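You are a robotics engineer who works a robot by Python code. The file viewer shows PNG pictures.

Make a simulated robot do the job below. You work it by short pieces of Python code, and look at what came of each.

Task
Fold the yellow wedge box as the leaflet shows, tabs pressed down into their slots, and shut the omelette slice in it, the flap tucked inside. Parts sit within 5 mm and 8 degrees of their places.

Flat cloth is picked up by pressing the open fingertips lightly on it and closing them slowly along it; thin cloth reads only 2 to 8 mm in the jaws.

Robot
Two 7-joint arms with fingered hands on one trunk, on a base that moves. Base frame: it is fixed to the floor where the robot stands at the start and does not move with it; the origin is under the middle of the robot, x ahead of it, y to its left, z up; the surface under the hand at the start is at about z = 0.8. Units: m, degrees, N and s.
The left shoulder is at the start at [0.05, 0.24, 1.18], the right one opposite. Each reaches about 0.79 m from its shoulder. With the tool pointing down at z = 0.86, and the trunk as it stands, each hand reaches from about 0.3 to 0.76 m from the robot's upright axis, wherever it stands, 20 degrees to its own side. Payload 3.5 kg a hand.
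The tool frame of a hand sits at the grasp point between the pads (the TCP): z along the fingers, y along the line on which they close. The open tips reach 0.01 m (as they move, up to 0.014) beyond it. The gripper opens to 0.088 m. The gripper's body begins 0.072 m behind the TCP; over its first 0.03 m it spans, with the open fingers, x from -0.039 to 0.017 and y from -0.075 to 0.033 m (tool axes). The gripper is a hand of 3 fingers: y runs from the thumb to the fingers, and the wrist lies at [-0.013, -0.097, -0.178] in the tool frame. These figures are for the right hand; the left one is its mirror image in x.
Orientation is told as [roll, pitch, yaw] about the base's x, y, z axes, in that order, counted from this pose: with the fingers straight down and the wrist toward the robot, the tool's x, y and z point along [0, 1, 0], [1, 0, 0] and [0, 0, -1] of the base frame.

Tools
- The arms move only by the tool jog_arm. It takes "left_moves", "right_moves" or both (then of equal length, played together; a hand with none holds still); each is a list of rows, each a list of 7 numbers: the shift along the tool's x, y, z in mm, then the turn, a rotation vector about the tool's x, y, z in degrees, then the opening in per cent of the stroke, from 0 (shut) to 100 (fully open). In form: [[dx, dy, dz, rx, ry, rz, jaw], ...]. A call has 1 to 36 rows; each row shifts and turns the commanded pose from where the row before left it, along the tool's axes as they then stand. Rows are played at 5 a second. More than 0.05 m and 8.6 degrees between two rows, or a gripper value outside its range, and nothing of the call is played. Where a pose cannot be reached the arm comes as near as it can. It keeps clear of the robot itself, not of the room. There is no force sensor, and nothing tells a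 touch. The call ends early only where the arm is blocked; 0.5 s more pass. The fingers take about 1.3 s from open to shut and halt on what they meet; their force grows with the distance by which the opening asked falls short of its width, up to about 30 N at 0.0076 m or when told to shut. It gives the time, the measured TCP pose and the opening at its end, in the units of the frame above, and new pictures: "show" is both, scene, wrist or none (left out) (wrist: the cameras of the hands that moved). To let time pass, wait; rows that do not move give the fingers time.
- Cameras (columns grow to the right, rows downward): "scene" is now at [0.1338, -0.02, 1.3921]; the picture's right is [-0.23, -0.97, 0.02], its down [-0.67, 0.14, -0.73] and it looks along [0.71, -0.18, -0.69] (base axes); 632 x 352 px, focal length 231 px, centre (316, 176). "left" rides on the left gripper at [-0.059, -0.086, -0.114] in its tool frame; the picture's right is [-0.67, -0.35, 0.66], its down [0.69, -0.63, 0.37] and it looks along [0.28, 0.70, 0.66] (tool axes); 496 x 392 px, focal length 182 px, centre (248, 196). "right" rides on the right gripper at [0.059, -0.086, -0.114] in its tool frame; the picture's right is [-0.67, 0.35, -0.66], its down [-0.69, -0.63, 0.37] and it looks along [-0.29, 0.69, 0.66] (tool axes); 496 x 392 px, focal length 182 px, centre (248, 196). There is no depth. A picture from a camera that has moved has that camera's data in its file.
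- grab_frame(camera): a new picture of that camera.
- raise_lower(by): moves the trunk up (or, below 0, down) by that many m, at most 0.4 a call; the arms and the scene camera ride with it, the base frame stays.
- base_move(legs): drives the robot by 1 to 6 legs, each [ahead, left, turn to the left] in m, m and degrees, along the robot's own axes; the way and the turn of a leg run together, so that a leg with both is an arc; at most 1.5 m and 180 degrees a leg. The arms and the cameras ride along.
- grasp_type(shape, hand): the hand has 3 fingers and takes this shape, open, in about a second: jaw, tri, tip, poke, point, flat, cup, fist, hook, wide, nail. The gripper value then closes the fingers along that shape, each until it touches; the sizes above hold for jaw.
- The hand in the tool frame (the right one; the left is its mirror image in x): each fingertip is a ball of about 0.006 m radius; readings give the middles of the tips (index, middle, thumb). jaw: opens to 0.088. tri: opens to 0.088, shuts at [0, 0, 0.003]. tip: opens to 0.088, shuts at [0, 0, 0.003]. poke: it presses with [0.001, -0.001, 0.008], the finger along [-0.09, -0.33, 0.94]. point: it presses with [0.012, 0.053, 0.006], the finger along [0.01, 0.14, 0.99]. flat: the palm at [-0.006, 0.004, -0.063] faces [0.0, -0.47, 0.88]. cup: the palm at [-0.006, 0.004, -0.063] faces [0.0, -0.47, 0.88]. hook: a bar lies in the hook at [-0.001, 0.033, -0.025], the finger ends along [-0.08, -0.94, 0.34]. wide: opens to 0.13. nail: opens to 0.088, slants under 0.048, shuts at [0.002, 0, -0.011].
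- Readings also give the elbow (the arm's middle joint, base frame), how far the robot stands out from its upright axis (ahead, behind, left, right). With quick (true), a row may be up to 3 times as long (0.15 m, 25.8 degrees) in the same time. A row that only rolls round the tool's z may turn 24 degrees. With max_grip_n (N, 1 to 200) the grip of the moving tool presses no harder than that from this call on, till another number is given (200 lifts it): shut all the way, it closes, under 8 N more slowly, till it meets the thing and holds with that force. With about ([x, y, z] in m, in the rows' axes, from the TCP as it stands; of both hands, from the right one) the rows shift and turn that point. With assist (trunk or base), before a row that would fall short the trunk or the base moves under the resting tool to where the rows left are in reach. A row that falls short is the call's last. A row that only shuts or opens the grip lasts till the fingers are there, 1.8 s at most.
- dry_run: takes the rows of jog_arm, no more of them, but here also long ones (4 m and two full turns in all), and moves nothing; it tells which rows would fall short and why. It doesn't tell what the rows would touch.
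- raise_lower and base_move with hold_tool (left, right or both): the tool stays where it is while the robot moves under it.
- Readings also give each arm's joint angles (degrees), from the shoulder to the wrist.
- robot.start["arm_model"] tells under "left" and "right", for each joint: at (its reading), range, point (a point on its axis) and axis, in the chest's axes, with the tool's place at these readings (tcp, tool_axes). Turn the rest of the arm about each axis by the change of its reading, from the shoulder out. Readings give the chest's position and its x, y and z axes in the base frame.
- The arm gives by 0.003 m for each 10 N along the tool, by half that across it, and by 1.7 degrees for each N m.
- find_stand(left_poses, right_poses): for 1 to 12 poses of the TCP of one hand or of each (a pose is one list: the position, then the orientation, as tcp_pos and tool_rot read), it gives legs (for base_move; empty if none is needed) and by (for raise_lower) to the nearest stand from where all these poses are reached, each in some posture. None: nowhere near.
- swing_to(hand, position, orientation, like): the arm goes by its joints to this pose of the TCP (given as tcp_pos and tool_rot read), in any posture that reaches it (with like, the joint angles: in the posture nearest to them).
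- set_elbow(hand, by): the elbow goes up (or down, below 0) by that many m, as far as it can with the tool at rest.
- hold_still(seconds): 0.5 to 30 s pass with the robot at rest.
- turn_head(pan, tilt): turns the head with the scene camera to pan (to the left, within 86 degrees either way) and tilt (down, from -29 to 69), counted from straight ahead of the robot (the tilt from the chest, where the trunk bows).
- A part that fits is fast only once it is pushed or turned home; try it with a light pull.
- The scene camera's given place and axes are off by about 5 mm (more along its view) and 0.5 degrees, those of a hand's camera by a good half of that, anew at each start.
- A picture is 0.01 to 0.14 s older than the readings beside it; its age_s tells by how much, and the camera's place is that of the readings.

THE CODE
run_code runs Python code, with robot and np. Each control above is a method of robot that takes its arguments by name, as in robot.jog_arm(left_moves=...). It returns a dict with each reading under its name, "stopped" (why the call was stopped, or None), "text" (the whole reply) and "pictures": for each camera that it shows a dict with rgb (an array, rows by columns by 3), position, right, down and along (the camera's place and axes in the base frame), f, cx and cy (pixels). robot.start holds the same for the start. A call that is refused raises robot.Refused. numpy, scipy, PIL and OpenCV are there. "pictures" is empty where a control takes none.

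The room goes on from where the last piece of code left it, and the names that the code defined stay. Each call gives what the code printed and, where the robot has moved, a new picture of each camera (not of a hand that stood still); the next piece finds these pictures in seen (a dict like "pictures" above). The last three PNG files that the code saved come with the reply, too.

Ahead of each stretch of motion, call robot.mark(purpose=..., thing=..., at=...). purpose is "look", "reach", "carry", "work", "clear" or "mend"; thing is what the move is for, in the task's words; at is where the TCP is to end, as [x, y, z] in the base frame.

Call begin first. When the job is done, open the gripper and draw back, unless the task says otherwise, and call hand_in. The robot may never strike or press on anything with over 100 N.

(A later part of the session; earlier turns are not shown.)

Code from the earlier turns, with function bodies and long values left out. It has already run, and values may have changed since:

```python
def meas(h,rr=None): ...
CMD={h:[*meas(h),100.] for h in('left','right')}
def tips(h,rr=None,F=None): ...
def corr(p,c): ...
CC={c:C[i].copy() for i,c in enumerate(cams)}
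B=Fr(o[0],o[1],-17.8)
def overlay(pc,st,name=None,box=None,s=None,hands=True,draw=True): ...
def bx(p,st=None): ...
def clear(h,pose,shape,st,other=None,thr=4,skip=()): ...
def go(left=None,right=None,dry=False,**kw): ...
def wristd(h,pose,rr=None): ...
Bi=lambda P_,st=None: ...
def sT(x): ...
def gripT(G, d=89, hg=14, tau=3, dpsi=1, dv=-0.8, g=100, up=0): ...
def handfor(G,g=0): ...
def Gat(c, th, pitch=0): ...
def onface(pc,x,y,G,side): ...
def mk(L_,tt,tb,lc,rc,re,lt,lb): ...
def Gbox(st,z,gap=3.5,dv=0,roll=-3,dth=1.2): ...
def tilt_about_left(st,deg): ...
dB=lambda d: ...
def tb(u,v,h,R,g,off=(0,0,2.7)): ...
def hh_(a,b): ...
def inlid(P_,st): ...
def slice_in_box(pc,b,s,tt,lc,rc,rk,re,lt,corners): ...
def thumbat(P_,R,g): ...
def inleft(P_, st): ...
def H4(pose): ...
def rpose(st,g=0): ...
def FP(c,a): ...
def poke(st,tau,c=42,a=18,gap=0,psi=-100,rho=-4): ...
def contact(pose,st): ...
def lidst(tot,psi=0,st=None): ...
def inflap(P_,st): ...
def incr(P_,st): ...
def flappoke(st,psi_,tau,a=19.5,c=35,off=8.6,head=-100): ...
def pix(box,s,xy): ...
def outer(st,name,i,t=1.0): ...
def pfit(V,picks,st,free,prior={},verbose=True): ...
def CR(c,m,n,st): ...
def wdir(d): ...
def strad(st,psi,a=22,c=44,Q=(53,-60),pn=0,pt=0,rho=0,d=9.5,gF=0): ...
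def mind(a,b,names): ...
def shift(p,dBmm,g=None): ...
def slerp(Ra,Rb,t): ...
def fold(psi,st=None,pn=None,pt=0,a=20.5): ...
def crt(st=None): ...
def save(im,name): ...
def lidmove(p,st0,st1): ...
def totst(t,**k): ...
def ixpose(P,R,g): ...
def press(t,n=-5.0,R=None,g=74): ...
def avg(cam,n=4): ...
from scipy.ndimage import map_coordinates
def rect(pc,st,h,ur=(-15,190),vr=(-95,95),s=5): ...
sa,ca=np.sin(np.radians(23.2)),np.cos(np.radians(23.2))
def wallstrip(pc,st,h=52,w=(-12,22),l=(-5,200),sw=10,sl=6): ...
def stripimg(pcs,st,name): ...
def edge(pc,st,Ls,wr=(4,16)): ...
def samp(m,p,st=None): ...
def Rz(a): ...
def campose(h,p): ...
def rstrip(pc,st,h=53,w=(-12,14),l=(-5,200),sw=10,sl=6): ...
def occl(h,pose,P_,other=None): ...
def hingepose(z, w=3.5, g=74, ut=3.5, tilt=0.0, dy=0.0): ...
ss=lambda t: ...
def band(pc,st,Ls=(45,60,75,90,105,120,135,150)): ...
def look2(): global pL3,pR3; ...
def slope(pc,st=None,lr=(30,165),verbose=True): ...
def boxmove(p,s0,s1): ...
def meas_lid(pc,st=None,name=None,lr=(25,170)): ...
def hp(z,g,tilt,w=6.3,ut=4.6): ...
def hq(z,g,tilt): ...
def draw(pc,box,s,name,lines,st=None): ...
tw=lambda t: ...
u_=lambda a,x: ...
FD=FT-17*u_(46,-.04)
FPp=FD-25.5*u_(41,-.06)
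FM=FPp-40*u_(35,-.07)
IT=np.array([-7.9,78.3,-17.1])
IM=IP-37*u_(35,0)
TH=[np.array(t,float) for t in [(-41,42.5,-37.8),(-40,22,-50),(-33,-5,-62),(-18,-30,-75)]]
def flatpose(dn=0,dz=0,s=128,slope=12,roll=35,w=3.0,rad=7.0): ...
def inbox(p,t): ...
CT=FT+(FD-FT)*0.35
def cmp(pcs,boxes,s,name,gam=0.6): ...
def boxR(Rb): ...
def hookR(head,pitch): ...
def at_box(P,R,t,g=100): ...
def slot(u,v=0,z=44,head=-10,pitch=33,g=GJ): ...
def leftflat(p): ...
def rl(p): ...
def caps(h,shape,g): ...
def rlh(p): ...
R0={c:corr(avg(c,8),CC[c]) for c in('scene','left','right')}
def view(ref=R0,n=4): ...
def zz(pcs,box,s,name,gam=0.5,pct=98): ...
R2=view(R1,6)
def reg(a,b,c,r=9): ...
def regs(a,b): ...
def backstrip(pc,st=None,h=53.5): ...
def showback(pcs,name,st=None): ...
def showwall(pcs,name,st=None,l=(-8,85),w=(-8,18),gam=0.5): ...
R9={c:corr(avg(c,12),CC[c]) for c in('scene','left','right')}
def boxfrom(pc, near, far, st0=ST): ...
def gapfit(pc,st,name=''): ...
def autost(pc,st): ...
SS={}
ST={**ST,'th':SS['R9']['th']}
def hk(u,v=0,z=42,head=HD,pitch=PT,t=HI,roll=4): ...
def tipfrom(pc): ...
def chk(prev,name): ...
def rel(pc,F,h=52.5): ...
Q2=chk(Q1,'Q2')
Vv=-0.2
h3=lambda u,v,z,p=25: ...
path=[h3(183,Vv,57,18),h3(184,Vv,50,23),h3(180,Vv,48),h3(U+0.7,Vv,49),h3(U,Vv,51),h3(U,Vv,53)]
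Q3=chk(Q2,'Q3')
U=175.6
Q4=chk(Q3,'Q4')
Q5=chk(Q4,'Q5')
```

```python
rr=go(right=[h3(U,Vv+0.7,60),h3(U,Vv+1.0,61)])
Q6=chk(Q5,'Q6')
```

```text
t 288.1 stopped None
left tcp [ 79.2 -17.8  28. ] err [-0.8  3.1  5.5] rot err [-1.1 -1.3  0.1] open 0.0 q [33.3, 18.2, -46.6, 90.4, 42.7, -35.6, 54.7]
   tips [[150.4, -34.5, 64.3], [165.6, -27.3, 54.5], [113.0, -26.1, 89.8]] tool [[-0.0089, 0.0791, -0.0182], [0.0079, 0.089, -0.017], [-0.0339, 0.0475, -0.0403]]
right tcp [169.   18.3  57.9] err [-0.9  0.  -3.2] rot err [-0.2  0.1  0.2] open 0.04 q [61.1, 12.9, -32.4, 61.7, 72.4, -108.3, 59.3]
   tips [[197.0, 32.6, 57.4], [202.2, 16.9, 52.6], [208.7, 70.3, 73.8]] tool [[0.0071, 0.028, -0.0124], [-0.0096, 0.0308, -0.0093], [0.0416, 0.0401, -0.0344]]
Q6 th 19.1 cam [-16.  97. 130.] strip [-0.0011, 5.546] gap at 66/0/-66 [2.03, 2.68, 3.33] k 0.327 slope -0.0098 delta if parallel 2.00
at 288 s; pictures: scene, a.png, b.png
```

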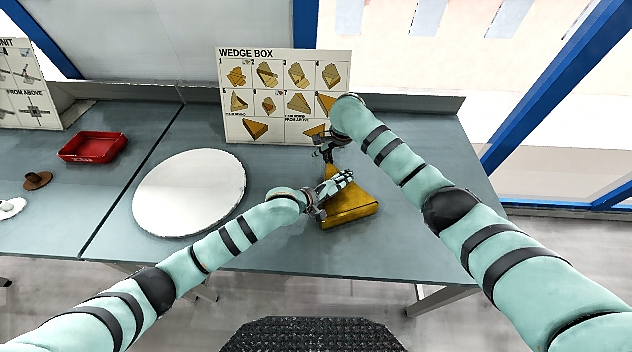

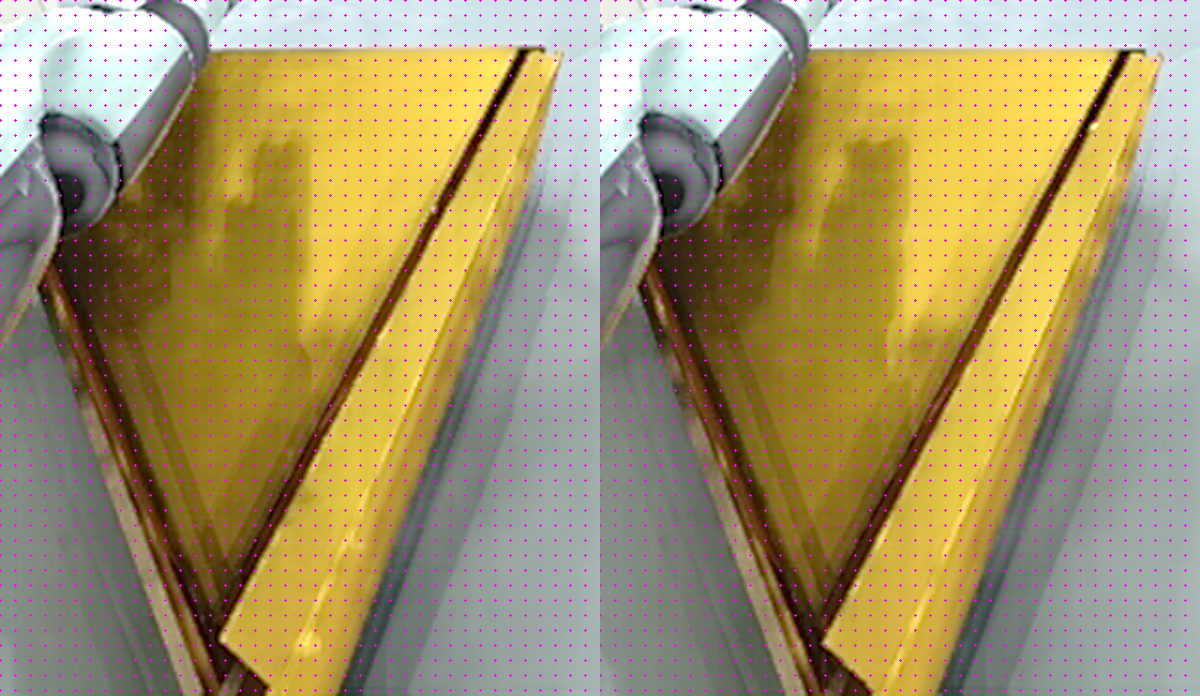

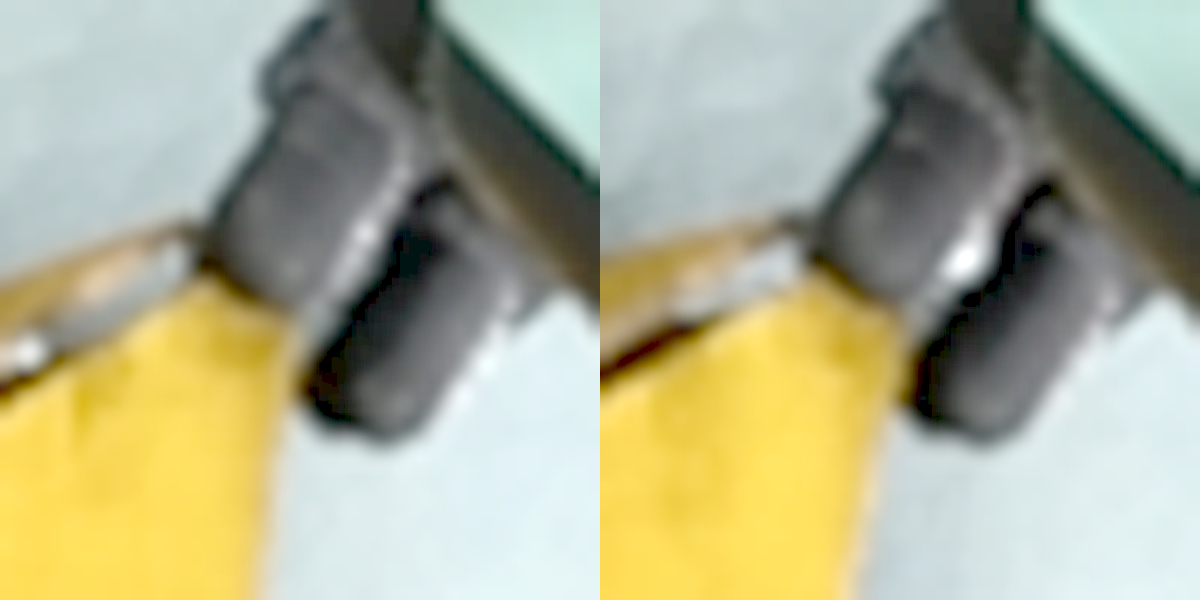

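```python
L1=CMD['left']
rr=go(left=[shift(L1,(0,0,-0.7),100),shift(L1,(0,0,-1.4),100)],right=[h3(U,Vv+1.0,61.8),h3(U,Vv+1.0,62.5)])
Q7=chk(Q6,'Q7')
```

```text
t 288.8 stopped None
left tcp [ 79.5 -17.4  28.1] err [-0.5  3.5  7. ] rot err [-1.2 -1.6  0.2] open 0.0 q [33.2, 18.3, -46.6, 90.4, 42.5, -35.2, 54.5]
   tips [[150.5, -34.0, 64.8], [166.6, -27.0, 56.4], [113.0, -25.5, 90.0]] tool [[-0.0089, 0.0791, -0.0182], [0.0071, 0.0901, -0.0178], [-0.0339, 0.0475, -0.0403]]
right tcp [169.6  17.1  59.3] err [-0.3 -1.2 -3.3] rot err [-0.3  0.2  0.2] open 0.04 q [61.3, 12.9, -32.3, 61.5, 72.6, -108.5, 59.4]
   tips [[198.1, 30.6, 61.0], [202.7, 15.7, 54.0], [209.3, 69.1, 75.1]] tool [[0.0063, 0.0273, -0.0146], [-0.0096, 0.0308, -0.0093], [0.0416, 0.0401, -0.0344]]
Q7 th 19.0 cam [-16.  97. 129.] strip [-0.001, 5.5468] gap at 66/0/-66 [2.25, 2.79, 3.32] k 0.33 slope -0.0081 delta if parallel 1.65
at 289 s; pictures: scene, a.png, b.png
```

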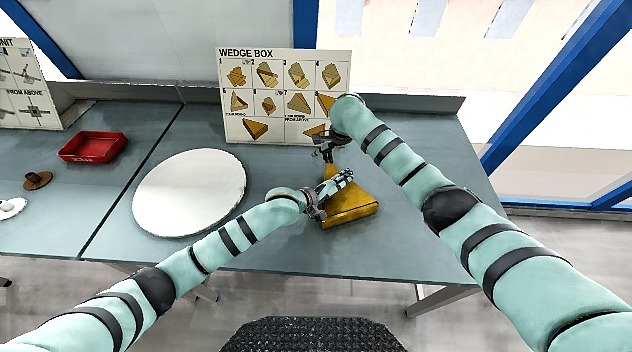

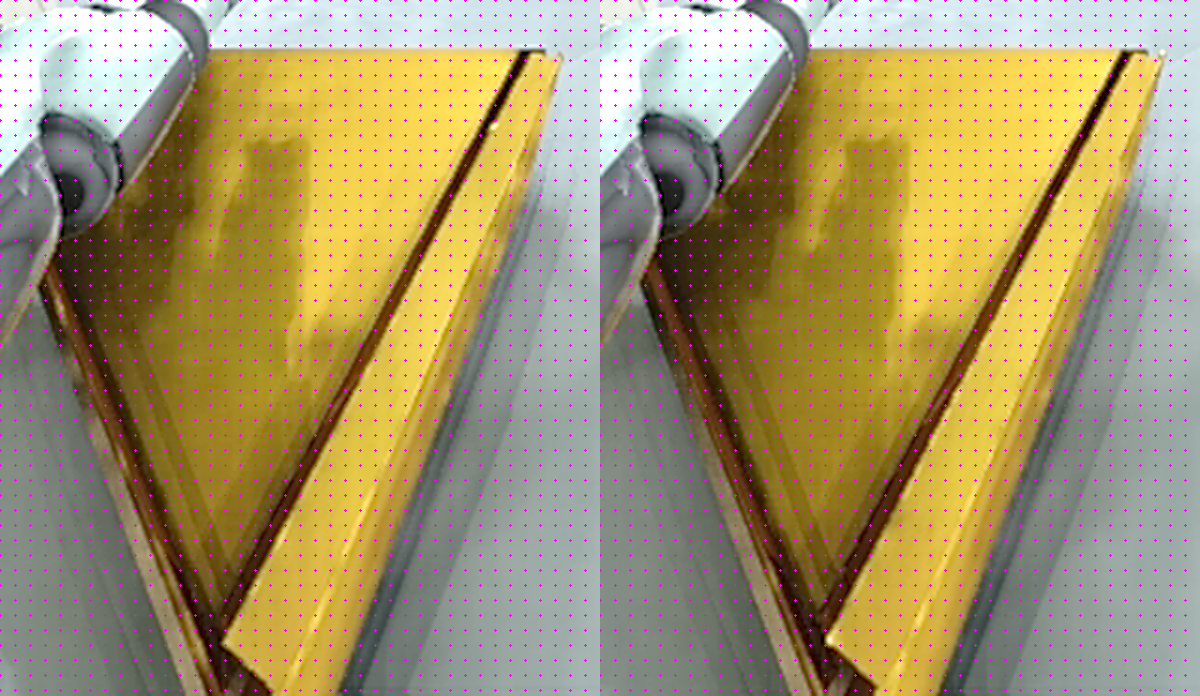

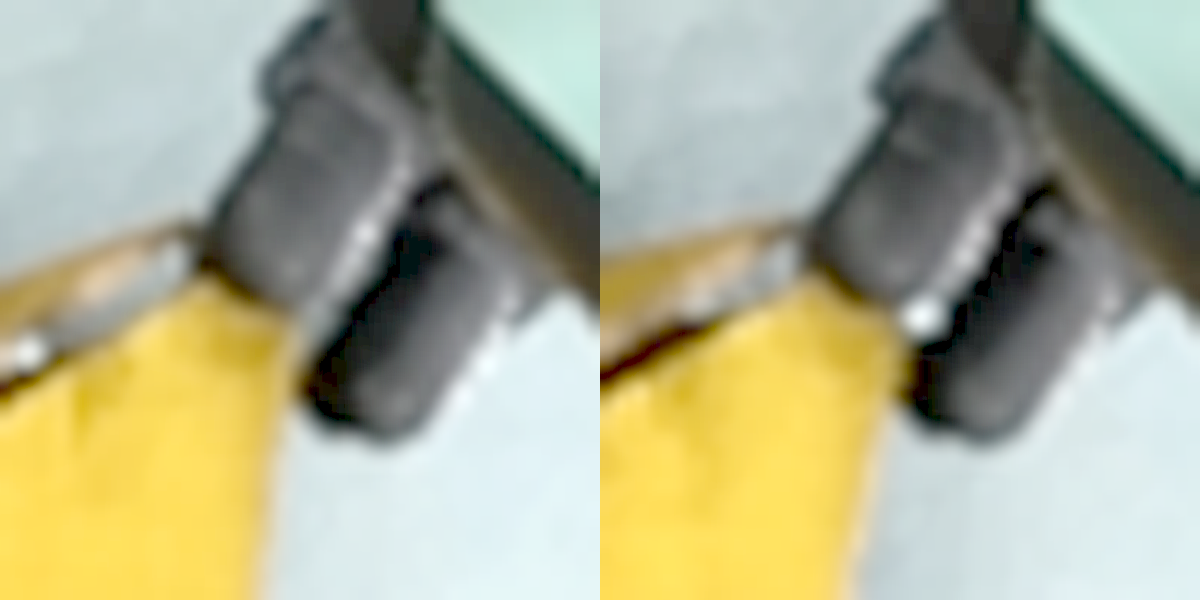

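```python
pm=[*meas('left'),100]; pb,rb=leftflat(pm); Pb=Bi(pb)
for p,r in zip(Pb,rb):
    if p[2]-r<66: print(p.round(),round(r,1),'under',round(p[2]-r,1),'r from hinge',round(-(p[0]-2.5)*sa+(p[1]+80.5)*ca),'inside left wall',round(73.8-(p[0]*sa+p[1]*ca)))
print(FM,FD,FPp,CT,IT,IM,TH)
zz([Q7['right']],(0,190,300,392),4,'/tmp/a.png',gam=0.6)
zz([Q7['left']],(100,130,280,330),5,'/tmp/b.png',gam=0.5)
```

```text
[127. -45.  55.] 7.0 under 47.9 r from hinge -16 inside left wall 65
[122. -36.  57.] 7.5 under 49.4 r from hinge -6 inside left wall 58
[118. -26.  59.] 8.0 under 50.8 r from hinge 4 inside left wall 52
[113. -17.  61.] 8.5 under 52.3 r from hinge 14 inside left wall 45
[109.  -8.  63.] 9.0 under 53.7 r from hinge 25 inside left wall 38
[104.   1.  65.] 9.5 under 55.2 r from hinge 35 inside left wall 32
[99. 10. 67.] 10.0 under 56.6 r from hinge 45 inside left wall 25
[95. 19. 69.] 10.5 under 58.1 r from hinge 55 inside left wall 19
[90. 29. 71.] 11.0 under 59.5 r from hinge 66 inside left wall 12
[109. -46.  63.] 7.0 under 55.9 r from hinge -10 inside left wall 73
[105. -38.  66.] 7.5 under 58.0 r from hinge -1 inside left wall 67
[101. -30.  68.] 8.0 under 60.1 r from hinge 8 inside left wall 61
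[ 96. -22.  71.] 8.5 under 62.3 r from hinge 17 inside left wall 56
[ 92. -14.  73.] 9.0 under 64.4 r from hinge 26 inside left wall 50
[34. 49. 87.] 22.0 under 64.7 r from hinge 107 inside left wall 15
[87. 37. 77.] 14.0 under 63.2 r from hinge 75 inside left wall 5
[78. 49. 78.] 14.5 under 63.6 r from hinge 89 inside left wall -2
[69. 60. 79.] 15.0 under 64.0 r from hinge 103 inside left wall -9
[60. 71. 80.] 15.5 under 64.4 r from hinge 117 inside left wall -15
[51. 83. 81.] 16.0 under 64.8 r from hinge 131 inside left wall -22
[ 43. 105.  89.] 40.0 under 49.2 r from hinge 154 inside left wall -39
[ 39. 121.  98.] 41.2 under 56.9 r from hinge 171 inside left wall -53
[ 35. 137. 107.] 42.5 under 64.5 r from hinge 187 inside left wall -66
[ 13.91  22.28 -65.5 ] [  9.58  74.29 -25.83] [ 11.11  55.05 -42.56] [  9.14  81.97 -17.88] [ -7.9  78.3 -17.1] [ -7.9   19.52 -64.92] [array([-41. ,  42.5, -37.8]), array([-40.,  22., -50.]), array([-33.,  -5., -62.]), array([-18., -30., -75.])]
at 289 s; pictures: a.png, b.png
```

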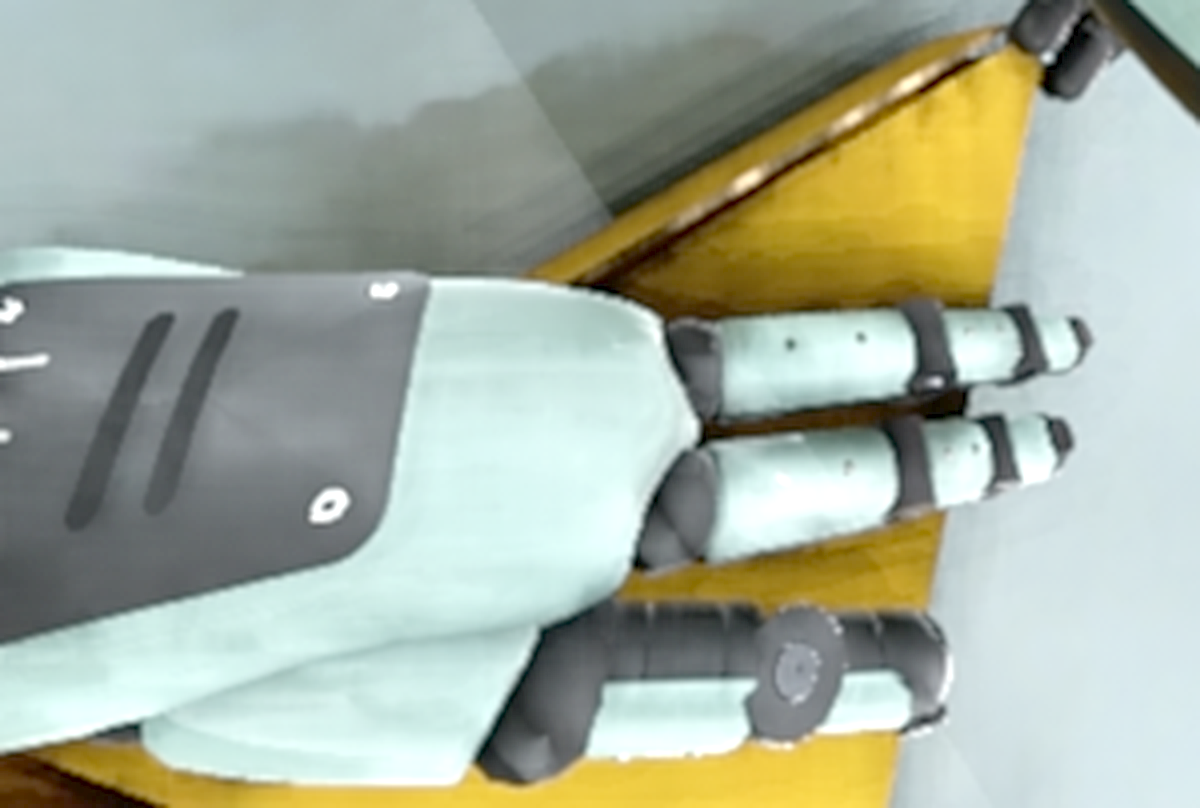

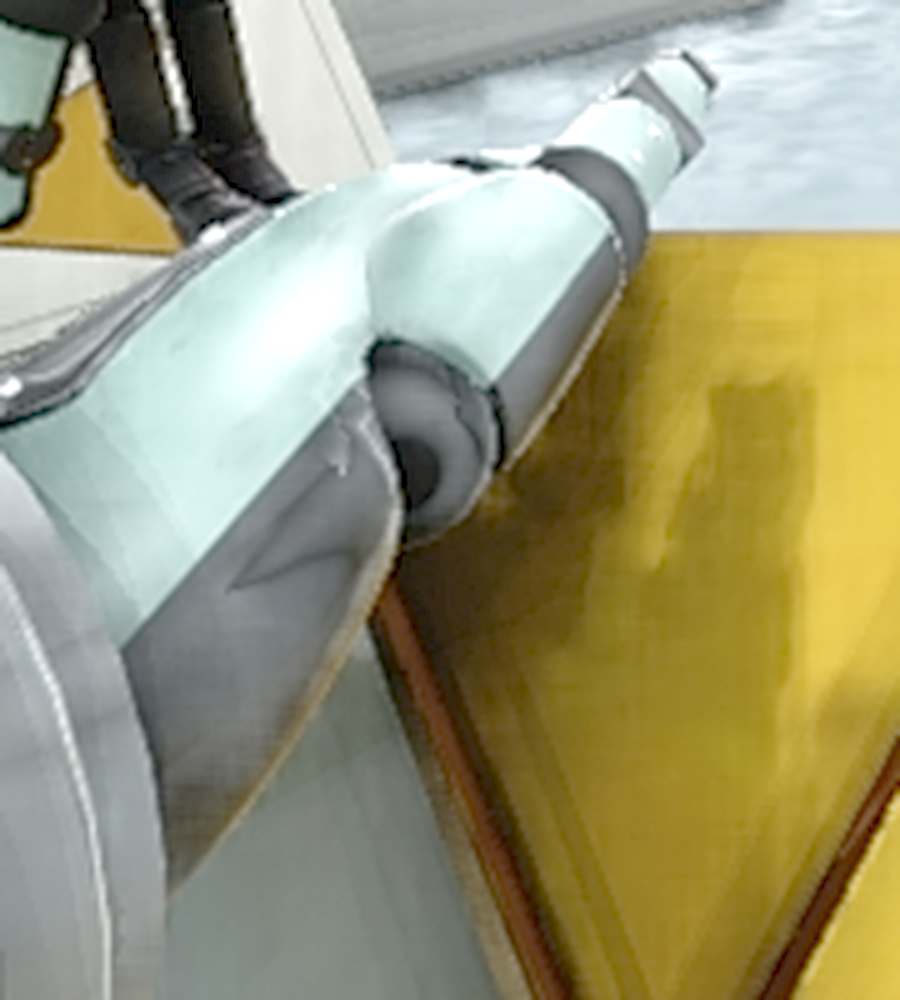

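```python
rr=go(right=[h3(U,Vv+1.3,63.5),h3(U,Vv+1.6,64.5)])
Q8=chk(Q7,'Q8')
```

```text
t 289.7 stopped None
left tcp [ 79.5 -17.5  28.3] err [-0.5  3.4  7.2] rot err [-1.1 -1.7  0.2] open 0.0 q [33.2, 18.3, -46.6, 90.5, 42.4, -35.1, 54.4]
   tips [[150.4, -34.2, 65.1], [167.0, -26.4, 56.7], [112.9, -25.8, 90.3]] tool [[-0.0089, 0.0791, -0.0182], [0.0079, 0.0902, -0.0184], [-0.0339, 0.0475, -0.0403]]
right tcp [170.5  20.4  60.7] err [ 0.7  1.6 -3.9] rot err [-0.3  0.2  0.2] open 0.04 q [61.4, 12.8, -32.3, 61.4, 72.7, -108.7, 59.5]
   tips [[199.0, 34.0, 62.4], [203.6, 19.1, 55.4], [210.1, 72.4, 76.5]] tool [[0.0063, 0.0273, -0.0146], [-0.0096, 0.0308, -0.0093], [0.0416, 0.0401, -0.0344]]
Q8 th 19.2 cam [-16.  97. 129.] strip [-0.0014, 5.5454] gap at 66/0/-66 [2.6, 2.96, 3.32] k 0.334 slope -0.0055 delta if parallel 1.09
at 290 s; pictures: scene, a.png, b.png
```

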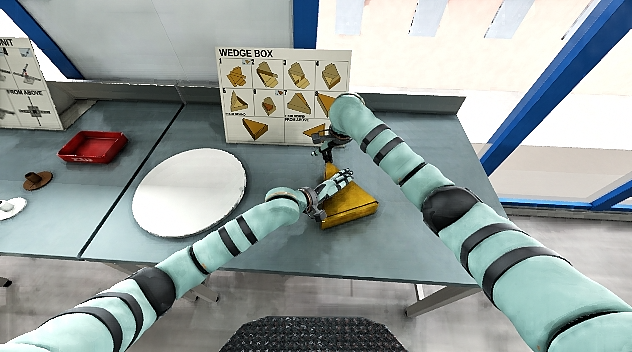

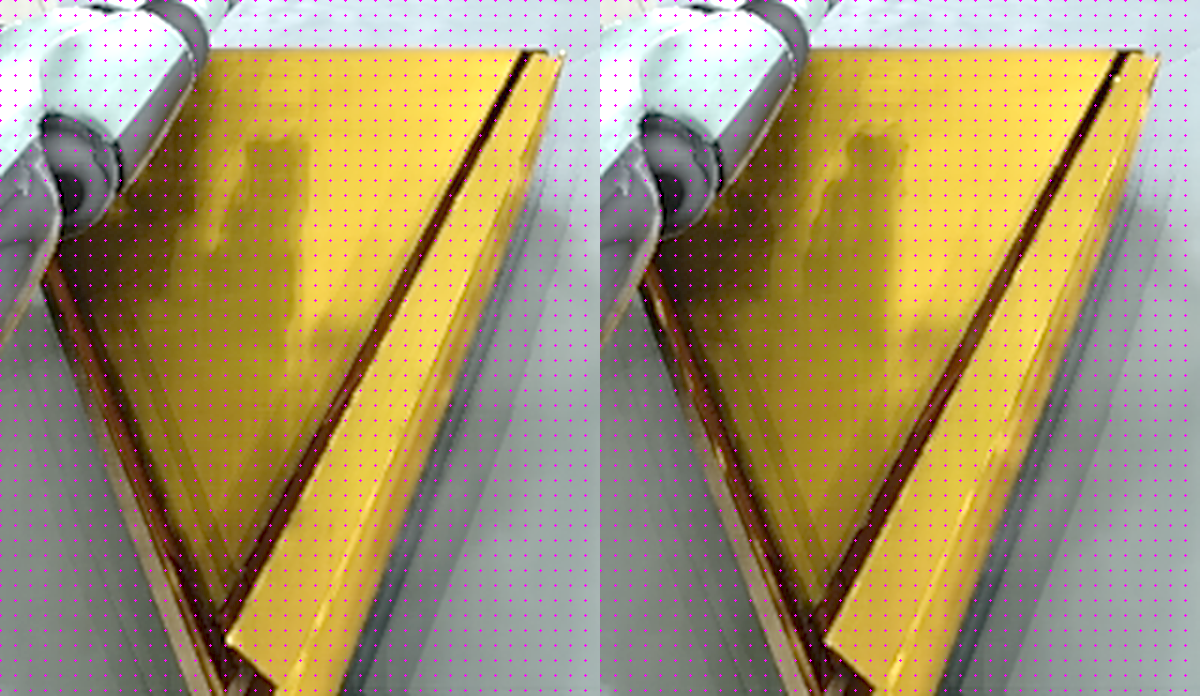

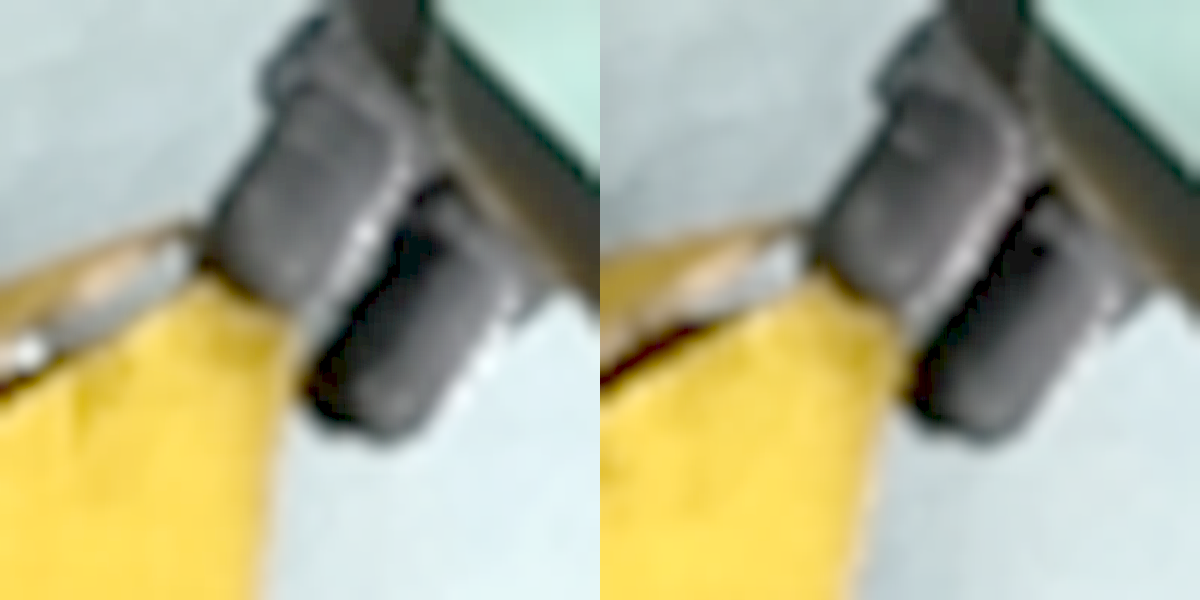

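```python
rr=go(right=[h3(U,Vv+1.8,65.2),h3(U,Vv+2.0,66)])
Q9=chk(Q8,'Q9')
```

```text
t 290.6 stopped None
left tcp [ 79.6 -18.4  28.3] err [-0.4  2.5  7.2] rot err [-1.1 -2.   0.3] open 0.0 q [33.1, 18.3, -46.5, 90.6, 42.0, -35.1, 54.4]
   tips [[150.3, -35.0, 65.5], [167.5, -27.1, 55.4], [112.7, -26.6, 90.5]] tool [[-0.0089, 0.0791, -0.0182], [0.0093, 0.0903, -0.0171], [-0.0339, 0.0475, -0.0403]]
right tcp [169.6  20.4  62.5] err [ 0.   1.2 -3.6] rot err [-0.2  0.3  0.1] open 0.04 q [61.5, 12.8, -32.3, 61.6, 72.9, -109.1, 59.9]
   tips [[198.2, 35.0, 63.2], [202.7, 19.0, 57.1], [209.3, 72.3, 78.2]] tool [[0.0073, 0.028, -0.0138], [-0.0096, 0.0308, -0.0093], [0.0416, 0.0401, -0.0344]]
Q9 th 19.5 cam [-16.  96. 130.] strip [0.0078, 5.8765] gap at 66/0/-66 [0.79, 2.52, 4.26] k 0.332 slope -0.0263 delta if parallel 5.27
at 291 s; pictures: scene, a.png, b.png
```

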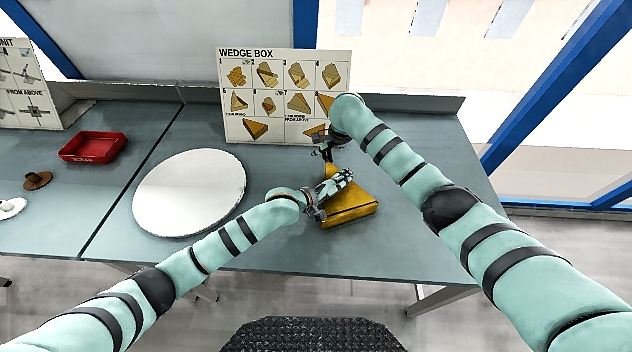

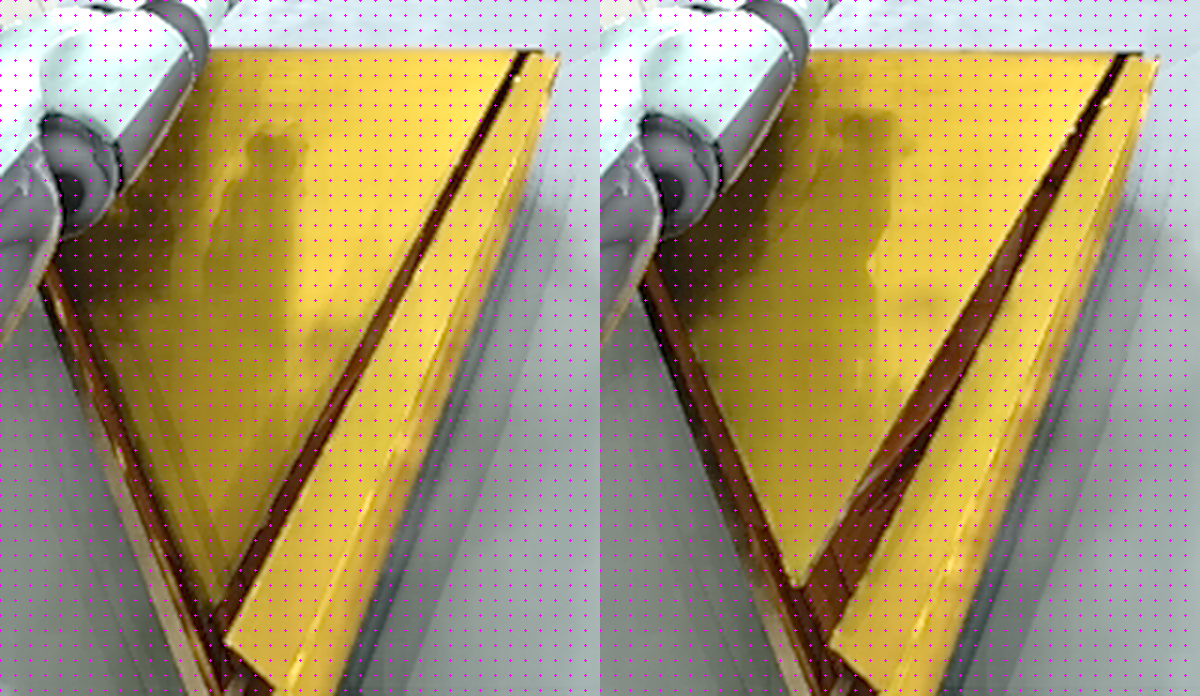

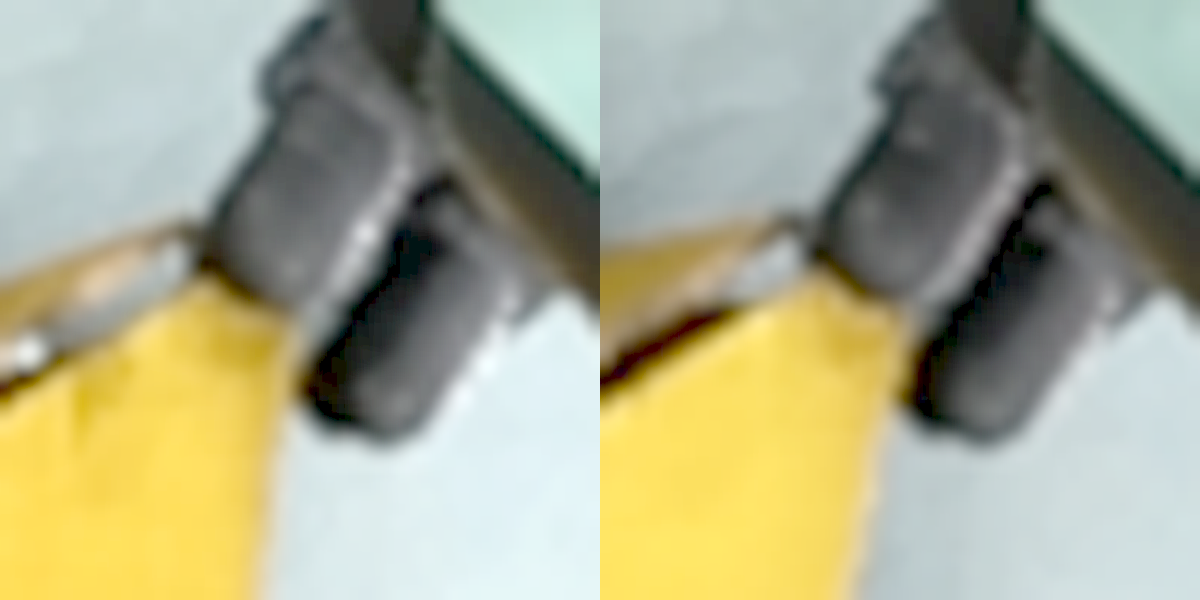

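```python
robot.mark(purpose='clear',thing='lid of the yellow wedge box',at=[float(x) for x in hk(195,-12,100)[0]])
L2=CMD['left']
path=[h3(U,1.4,63),h3(U,0.8,60),h3(U+0.5,0.4,57),h3(U+1.5,0,54.8),h3(U+6,0,54),h3(U+13,-1,58,23),h3(194,-5,76,19),h3(195,-12,100,15)]
lp=[shift(L2,(0,0,z),100) for z in(0.5,1.5,2.5,3.5,4,4,4,4)]
rr=go(left=lp,right=path)
P0={c:corr(avg(c,10),CC[c]) for c in('scene','left','right')}
cmp([Q9['left'],P0['left']],[(160,160,360,392)],3,'/tmp/a.png',gam=0.55)
SS['P0']=autost(P0['left'],SS['Q8']); showback([Q8['left'],Q9['left'],P0['left']],'/tmp/b.png',SS['Q8'])
zz([R9['scene'],P0['scene']],(312,158,387,233),8,'/tmp/c.png',gam=0.7)
```

```text
t 292.7 stopped None
left tcp [ 79.5 -18.8  27.9] err [-0.5  2.   2.8] rot err [-0.8 -0.9  0.3] open 0.0 q [33.7, 18.3, -46.6, 90.3, 43.3, -36.1, 55.0]
   tips [[149.9, -36.6, 62.9], [168.4, -27.0, 51.9], [113.9, -27.4, 89.4]] tool [[-0.0095, 0.0782, -0.017], [0.0108, 0.0903, -0.0167], [-0.0339, 0.0475, -0.0403]]
right tcp [191.7  14.4  95.4] err [-1.1  1.5  0.7] rot err [ 0.  -0.4  0.1] open 0.0401 q [59.9, 16.7, -31.4, 71.0, 67.4, -103.7, 59.4]
   tips [[219.3, 27.9, 102.7], [225.3, 12.7, 96.0], [228.2, 65.0, 120.5]] tool [[0.0069, 0.0272, -0.0144], [-0.0096, 0.0308, -0.0093], [0.0416, 0.0401, -0.0344]]
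at 293 s; pictures: scene, right, a.png, b.png, c.png
```

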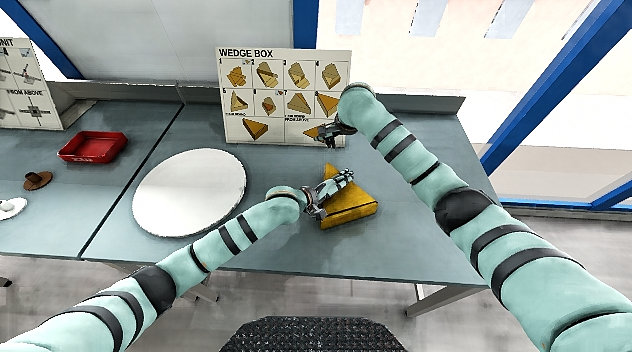

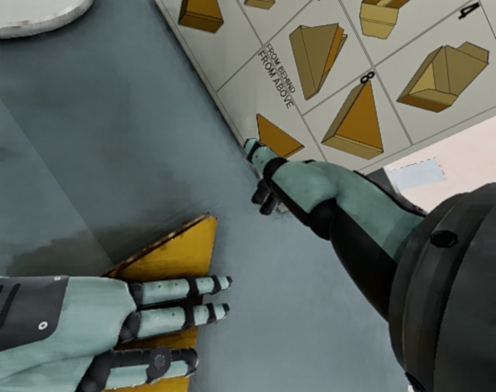

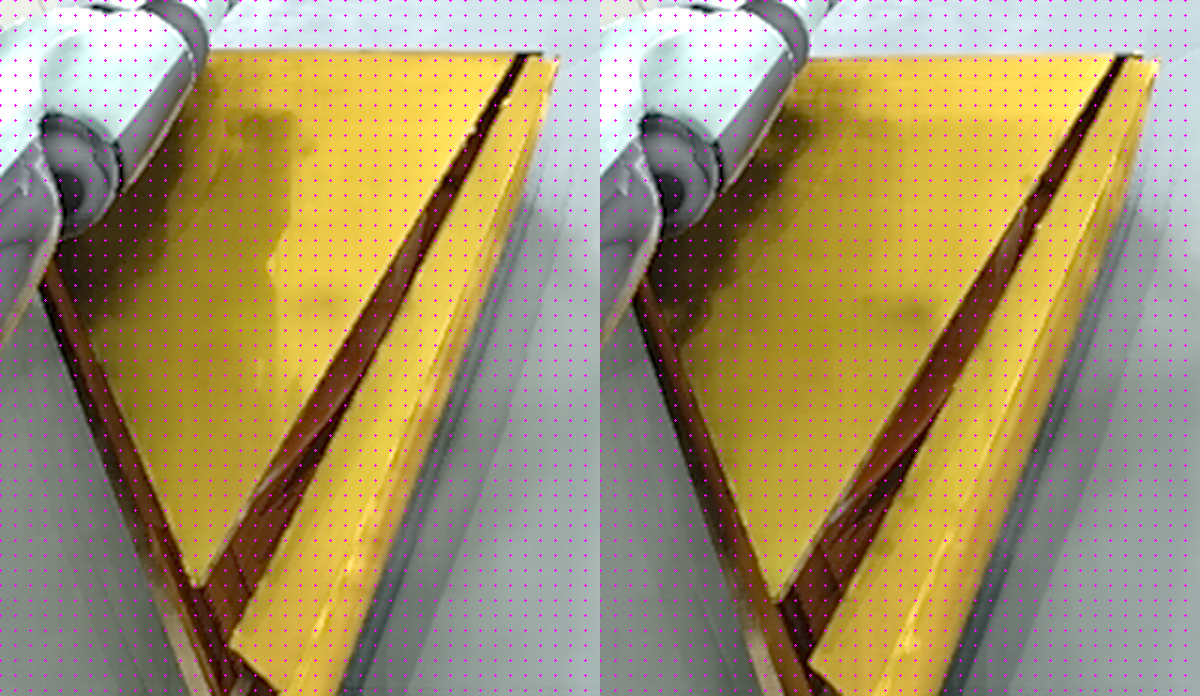

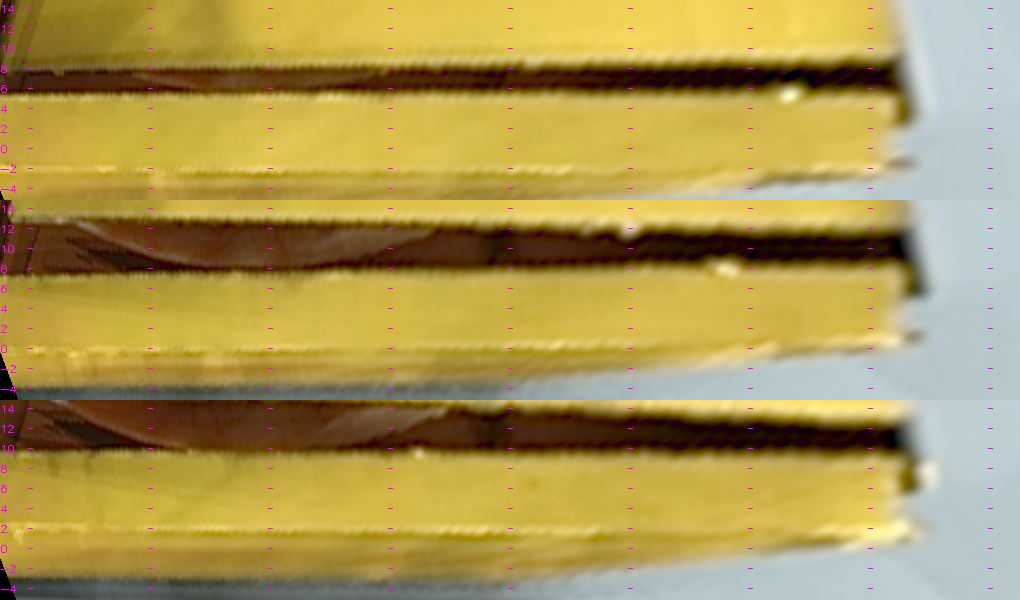

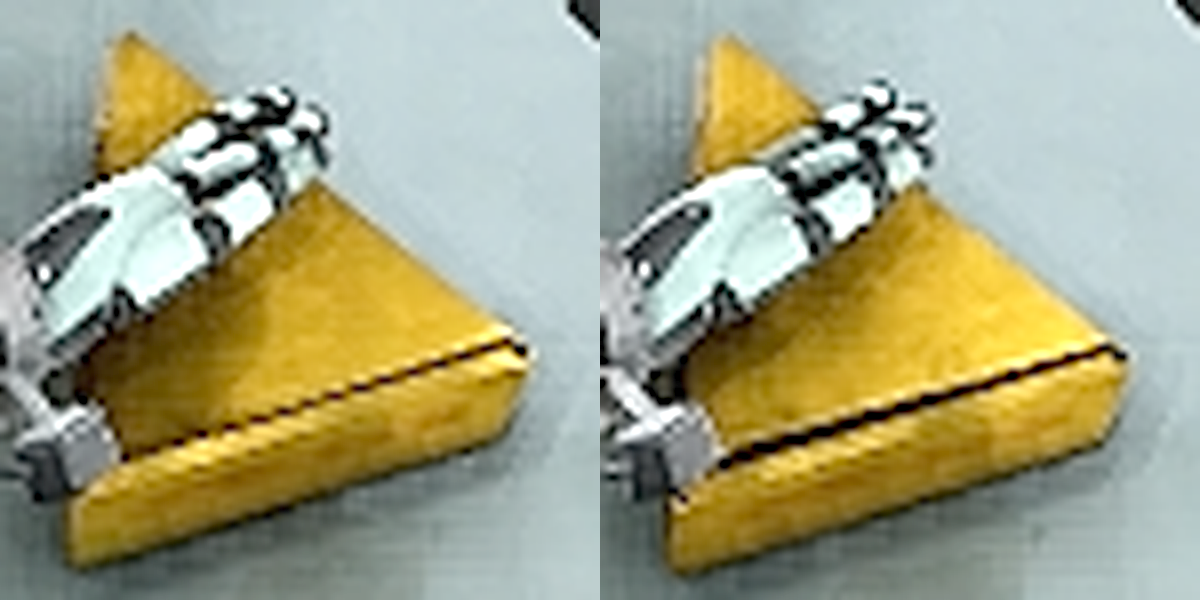

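```python
def gap2(pc,st,name='',vr=(-64,64),show=None):
    from scipy.ndimage import gaussian_filter
    for it in range(3):
        us=np.arange(-8,30,0.1); vs=np.arange(80,-80,-1/6); Vg,Ug=np.meshgrid(vs,us); im=samp(pc,np.stack([Ug,Vg,np.full_like(Ug,53.5)],-1),st)
        g=gaussian_filter(np.sqrt(np.clip(im[...,1].astype(float),0,None)),(2,8)); d=np.gradient(g,axis=0); J=np.array([j for j in range(0,len(vs),6) if vr[0]<vs[j]<vr[1]])
        def hough(M,a_rng,b_rng):
            best=(-1e9,0,0)
            for b in b_rng:
                W=a_rng[:,None]+b*vs[J][None]; sc=map_coordinates(M,[(W-us[0])*10,np.broadcast_to(J,W.shape)],order=1,mode='constant').mean(1); i=sc.argmax()
                if sc[i]>best[0]: best=(sc[i],a_rng[i],b)
            return best
        s_=hough(-d,np.arange(0,16,0.05),np.arange(-0.06,0.06,0.0004))
        if it<2:
            q=bx(np.array([s_[1]-5.5,0,0]),st); st={**st,'x':q[0],'y':q[1],'th':st['th']-np.degrees(s_[2])}
    e_=hough(d,np.arange(s_[1]+0.8,s_[1]+12,0.03),np.arange(s_[2]-0.05,s_[2]+0.09,0.0003))
    cb=Bi(B.l(pc['position']),st); k=(8.8-cb[0])/(cb[2]-53.5); sl=e_[2]-s_[2]; g0=e_[1]-s_[1]
    print(name,'th %.1f'%st['th'],'cam',cb.round(),'gap 66/0/-66',np.round([g0+66*sl,g0,g0-66*sl],2),'k %.2f'%k,'delta %.2f'%np.degrees(-sl/k/0.919))
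    if show: showback([pc],show,st)
    return st
for n,Rr in dict(R0=R0,R9=R9,Q8=Q8,Q9=Q9,P0=P0).items(): s=gap2(Rr['left'],SS['R9'],n)
for n,Rr in dict(R0=R0,R9=R9,P0=P0).items(): gap2(Rr['scene'],SS['R9'],n+' scene')
LT=np.array([9.2,89.5,-16.7]); L3=CMD['left']
def ltip(u,v,z): return [B.w(bx(np.array([u,v,z],float),ST))-L3[1]@LT/1000,L3[1],100]
now=inbox(L3,LT); print('tip cmd now',now)
path=[ltip(now[0],now[1],now[2]+7),ltip(now[0]-4,now[1]+5,66),ltip(105,-20,73),ltip(80,9,74),ltip(65,27,71),ltip(60,33,67),ltip(60,33,63.5)]
for p in path:
    pb,rb=leftflat(p); print(inbox(p,LT).round(),'min under',round(float((pb[:,2]-rb).min())),round(wristd('left',p)))
print(overlay(P0['right'],ST,'/tmp/b.png',box=(90,190,240,300),s=7,hands=False).shape)
r_=go(left=path,dry=True); print(r_['text'] if isinstance(r_,dict) else r_)
```

```text
R0 th 21.4 cam [-14.  96. 131.] gap 66/0/-66 [0.63 1.22 1.81] k 0.30 delta 1.87
R9 th 19.0 cam [-19.  97. 130.] gap 66/0/-66 [1.6  1.97 2.34] k 0.36 delta 0.98
Q8 th 19.5 cam [-16.  97. 129.] gap 66/0/-66 [2.57 2.42 2.27] k 0.33 delta -0.41
Q9 th 19.8 cam [-16.  97. 130.] gap 66/0/-66 [5.66 4.07 2.48] k 0.33 delta -4.53
P0 th 19.2 cam [-17.  97. 133.] gap 66/0/-66 [6.24 4.37 2.5 ] k 0.32 delta -5.47
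R0 scene th 20.6 cam [-240.  202.  580.] gap 66/0/-66 [3.08 2.84 2.6 ] k 0.47 delta -0.49
R9 scene th 19.2 cam [-247.  197.  580.] gap 66/0/-66 [3.22 2.42 1.62] k 0.48 delta -1.56
P0 scene th 18.8 cam [-247.  195.  580.] gap 66/0/-66 [4.53 3.14 1.75] k 0.48 delta -2.71
tip cmd now [126.8  -48.65  48.18]
[127. -49.  55.] min under 50 456
[123. -44.  66.] min under 60 444
[105. -20.  73.] min under 67 416
[80.  9. 74.] min under 68 384
[65. 27. 71.] min under 65 367
[60. 33. 67.] min under 61 364
[60. 33. 63.] min under 58 366
/tmp/b.png (90, 190, 240, 300) 7
(770, 1050, 3)
7 rows; every row is in reach
left fingertips at the last pose, as now bent (base frame): [[0.542, -0.383, 0.875], [0.563, -0.379, 0.863], [0.512, -0.364, 0.901]]
every row is in reach
left fingertips at the last pose, as now bent (base frame): [[0.542, -0.383, 0.875], [0.563, -0.379, 0.863], [0.512, -0.364, 0.901]]
at 293 s; pictures: scene, b.png
```

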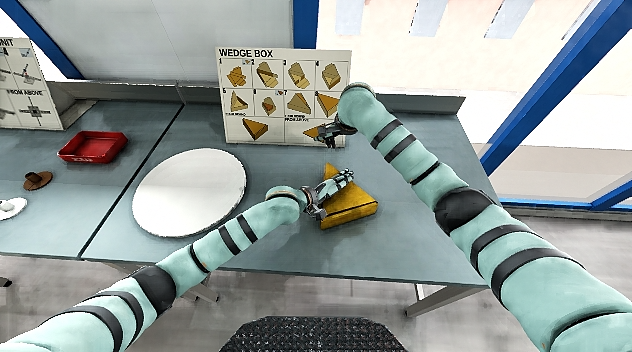

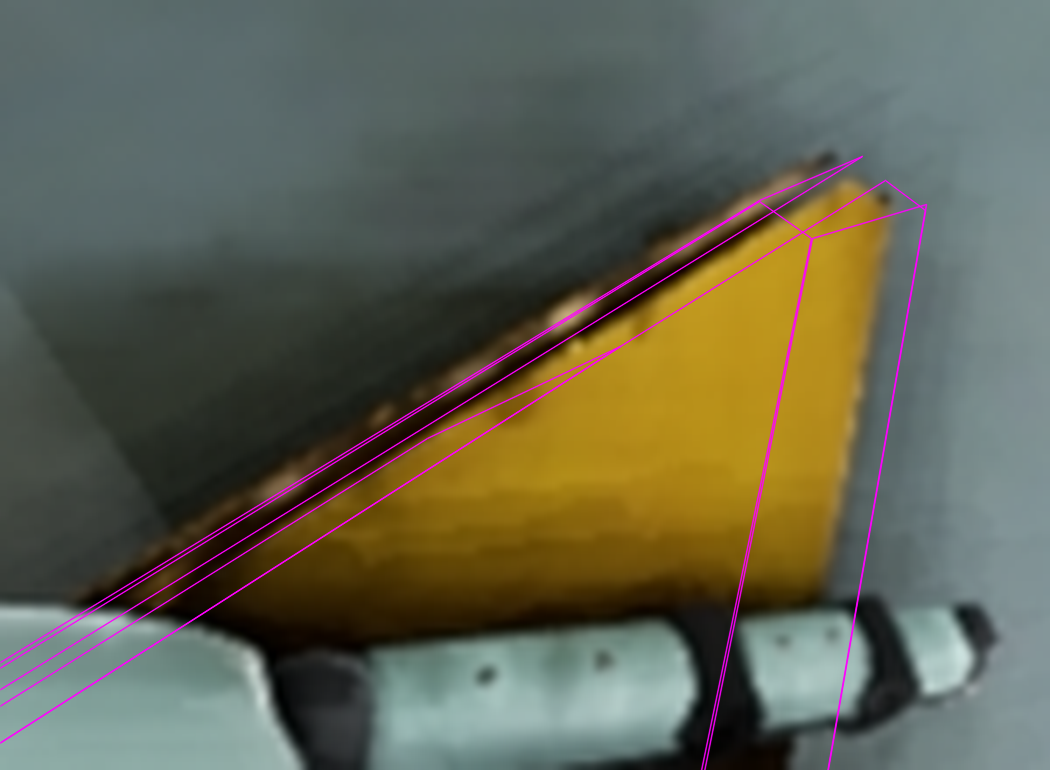

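```python
ST={**ST,**{k:v for k,v in zip(('x','y'),bx(np.array([-2.5,3.5,0]),ST)[:2])},'lid':86.}
now=inbox(L3,LT)
path=[ltip(now[0],now[1],now[2]+7),ltip(now[0]-4,now[1]+5,66),ltip(105,-20,73),ltip(80,9,74),ltip(65,27,72),ltip(60,33,67.5),ltip(60,33,63.5)]
robot.mark(purpose='work',thing='lid of the yellow wedge box',at=[float(x) for x in ltip(60,33,60)[0]])
rr=go(left=path)
print(Bi(tips('left')))
P1={c:corr(avg(c,10),CC[c]) for c in('scene','left','right')}
s=gap2(P1['left'],SS['R9'],'P1',show='/tmp/b.png')
overlay(P1['left'],ST,'/tmp/a.png',draw=False)
overlay(P1['right'],ST,'/tmp/c.png',box=(0,190,260,392),s=4,draw=False)
```

```text
t 295.0 stopped None
left tcp [-13.8  38.8  41.6] err [-0.7  1.4  1.2] rot err [-1.1  0.2  0.2] open 0.0 q [17.3, 27.8, -44.2, 115.0, 38.8, -44.3, 60.7]
   tips [[58.0, 20.7, 76.6], [74.4, 29.4, 65.2], [21.7, 30.5, 102.5]] tool [[-0.0103, 0.0793, -0.0176], [0.0088, 0.0898, -0.0167], [-0.0339, 0.0475, -0.0403]]
right tcp [193.7  14.2  94.4] err [ 0.9  1.3 -0.3] rot err [-0.1 -0.5  0.1] open 0.0401 q [60.0, 16.6, -31.4, 70.8, 67.4, -103.7, 59.4]
   tips [[221.2, 27.7, 101.7], [227.2, 12.6, 95.0], [230.1, 64.9, 119.4]] tool [[0.0069, 0.0272, -0.0144], [-0.0096, 0.0308, -0.0093], [0.0416, 0.0401, -0.0344]]
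[[ 41.76  31.87  76.33]
 [ 60.12  34.84  64.93]
 [ 10.56  52.9  102.17]]
P1 th 14.1 cam [-101.  170.  146.] gap 66/0/-66 [ 6.73  0.8  -5.13] k 1.19 delta -4.72
/tmp/a.png (146, 129, 322, 285) 6
/tmp/c.png (0, 190, 260, 392) 4
at 295 s; pictures: scene, left, b.png, a.png, c.png
```

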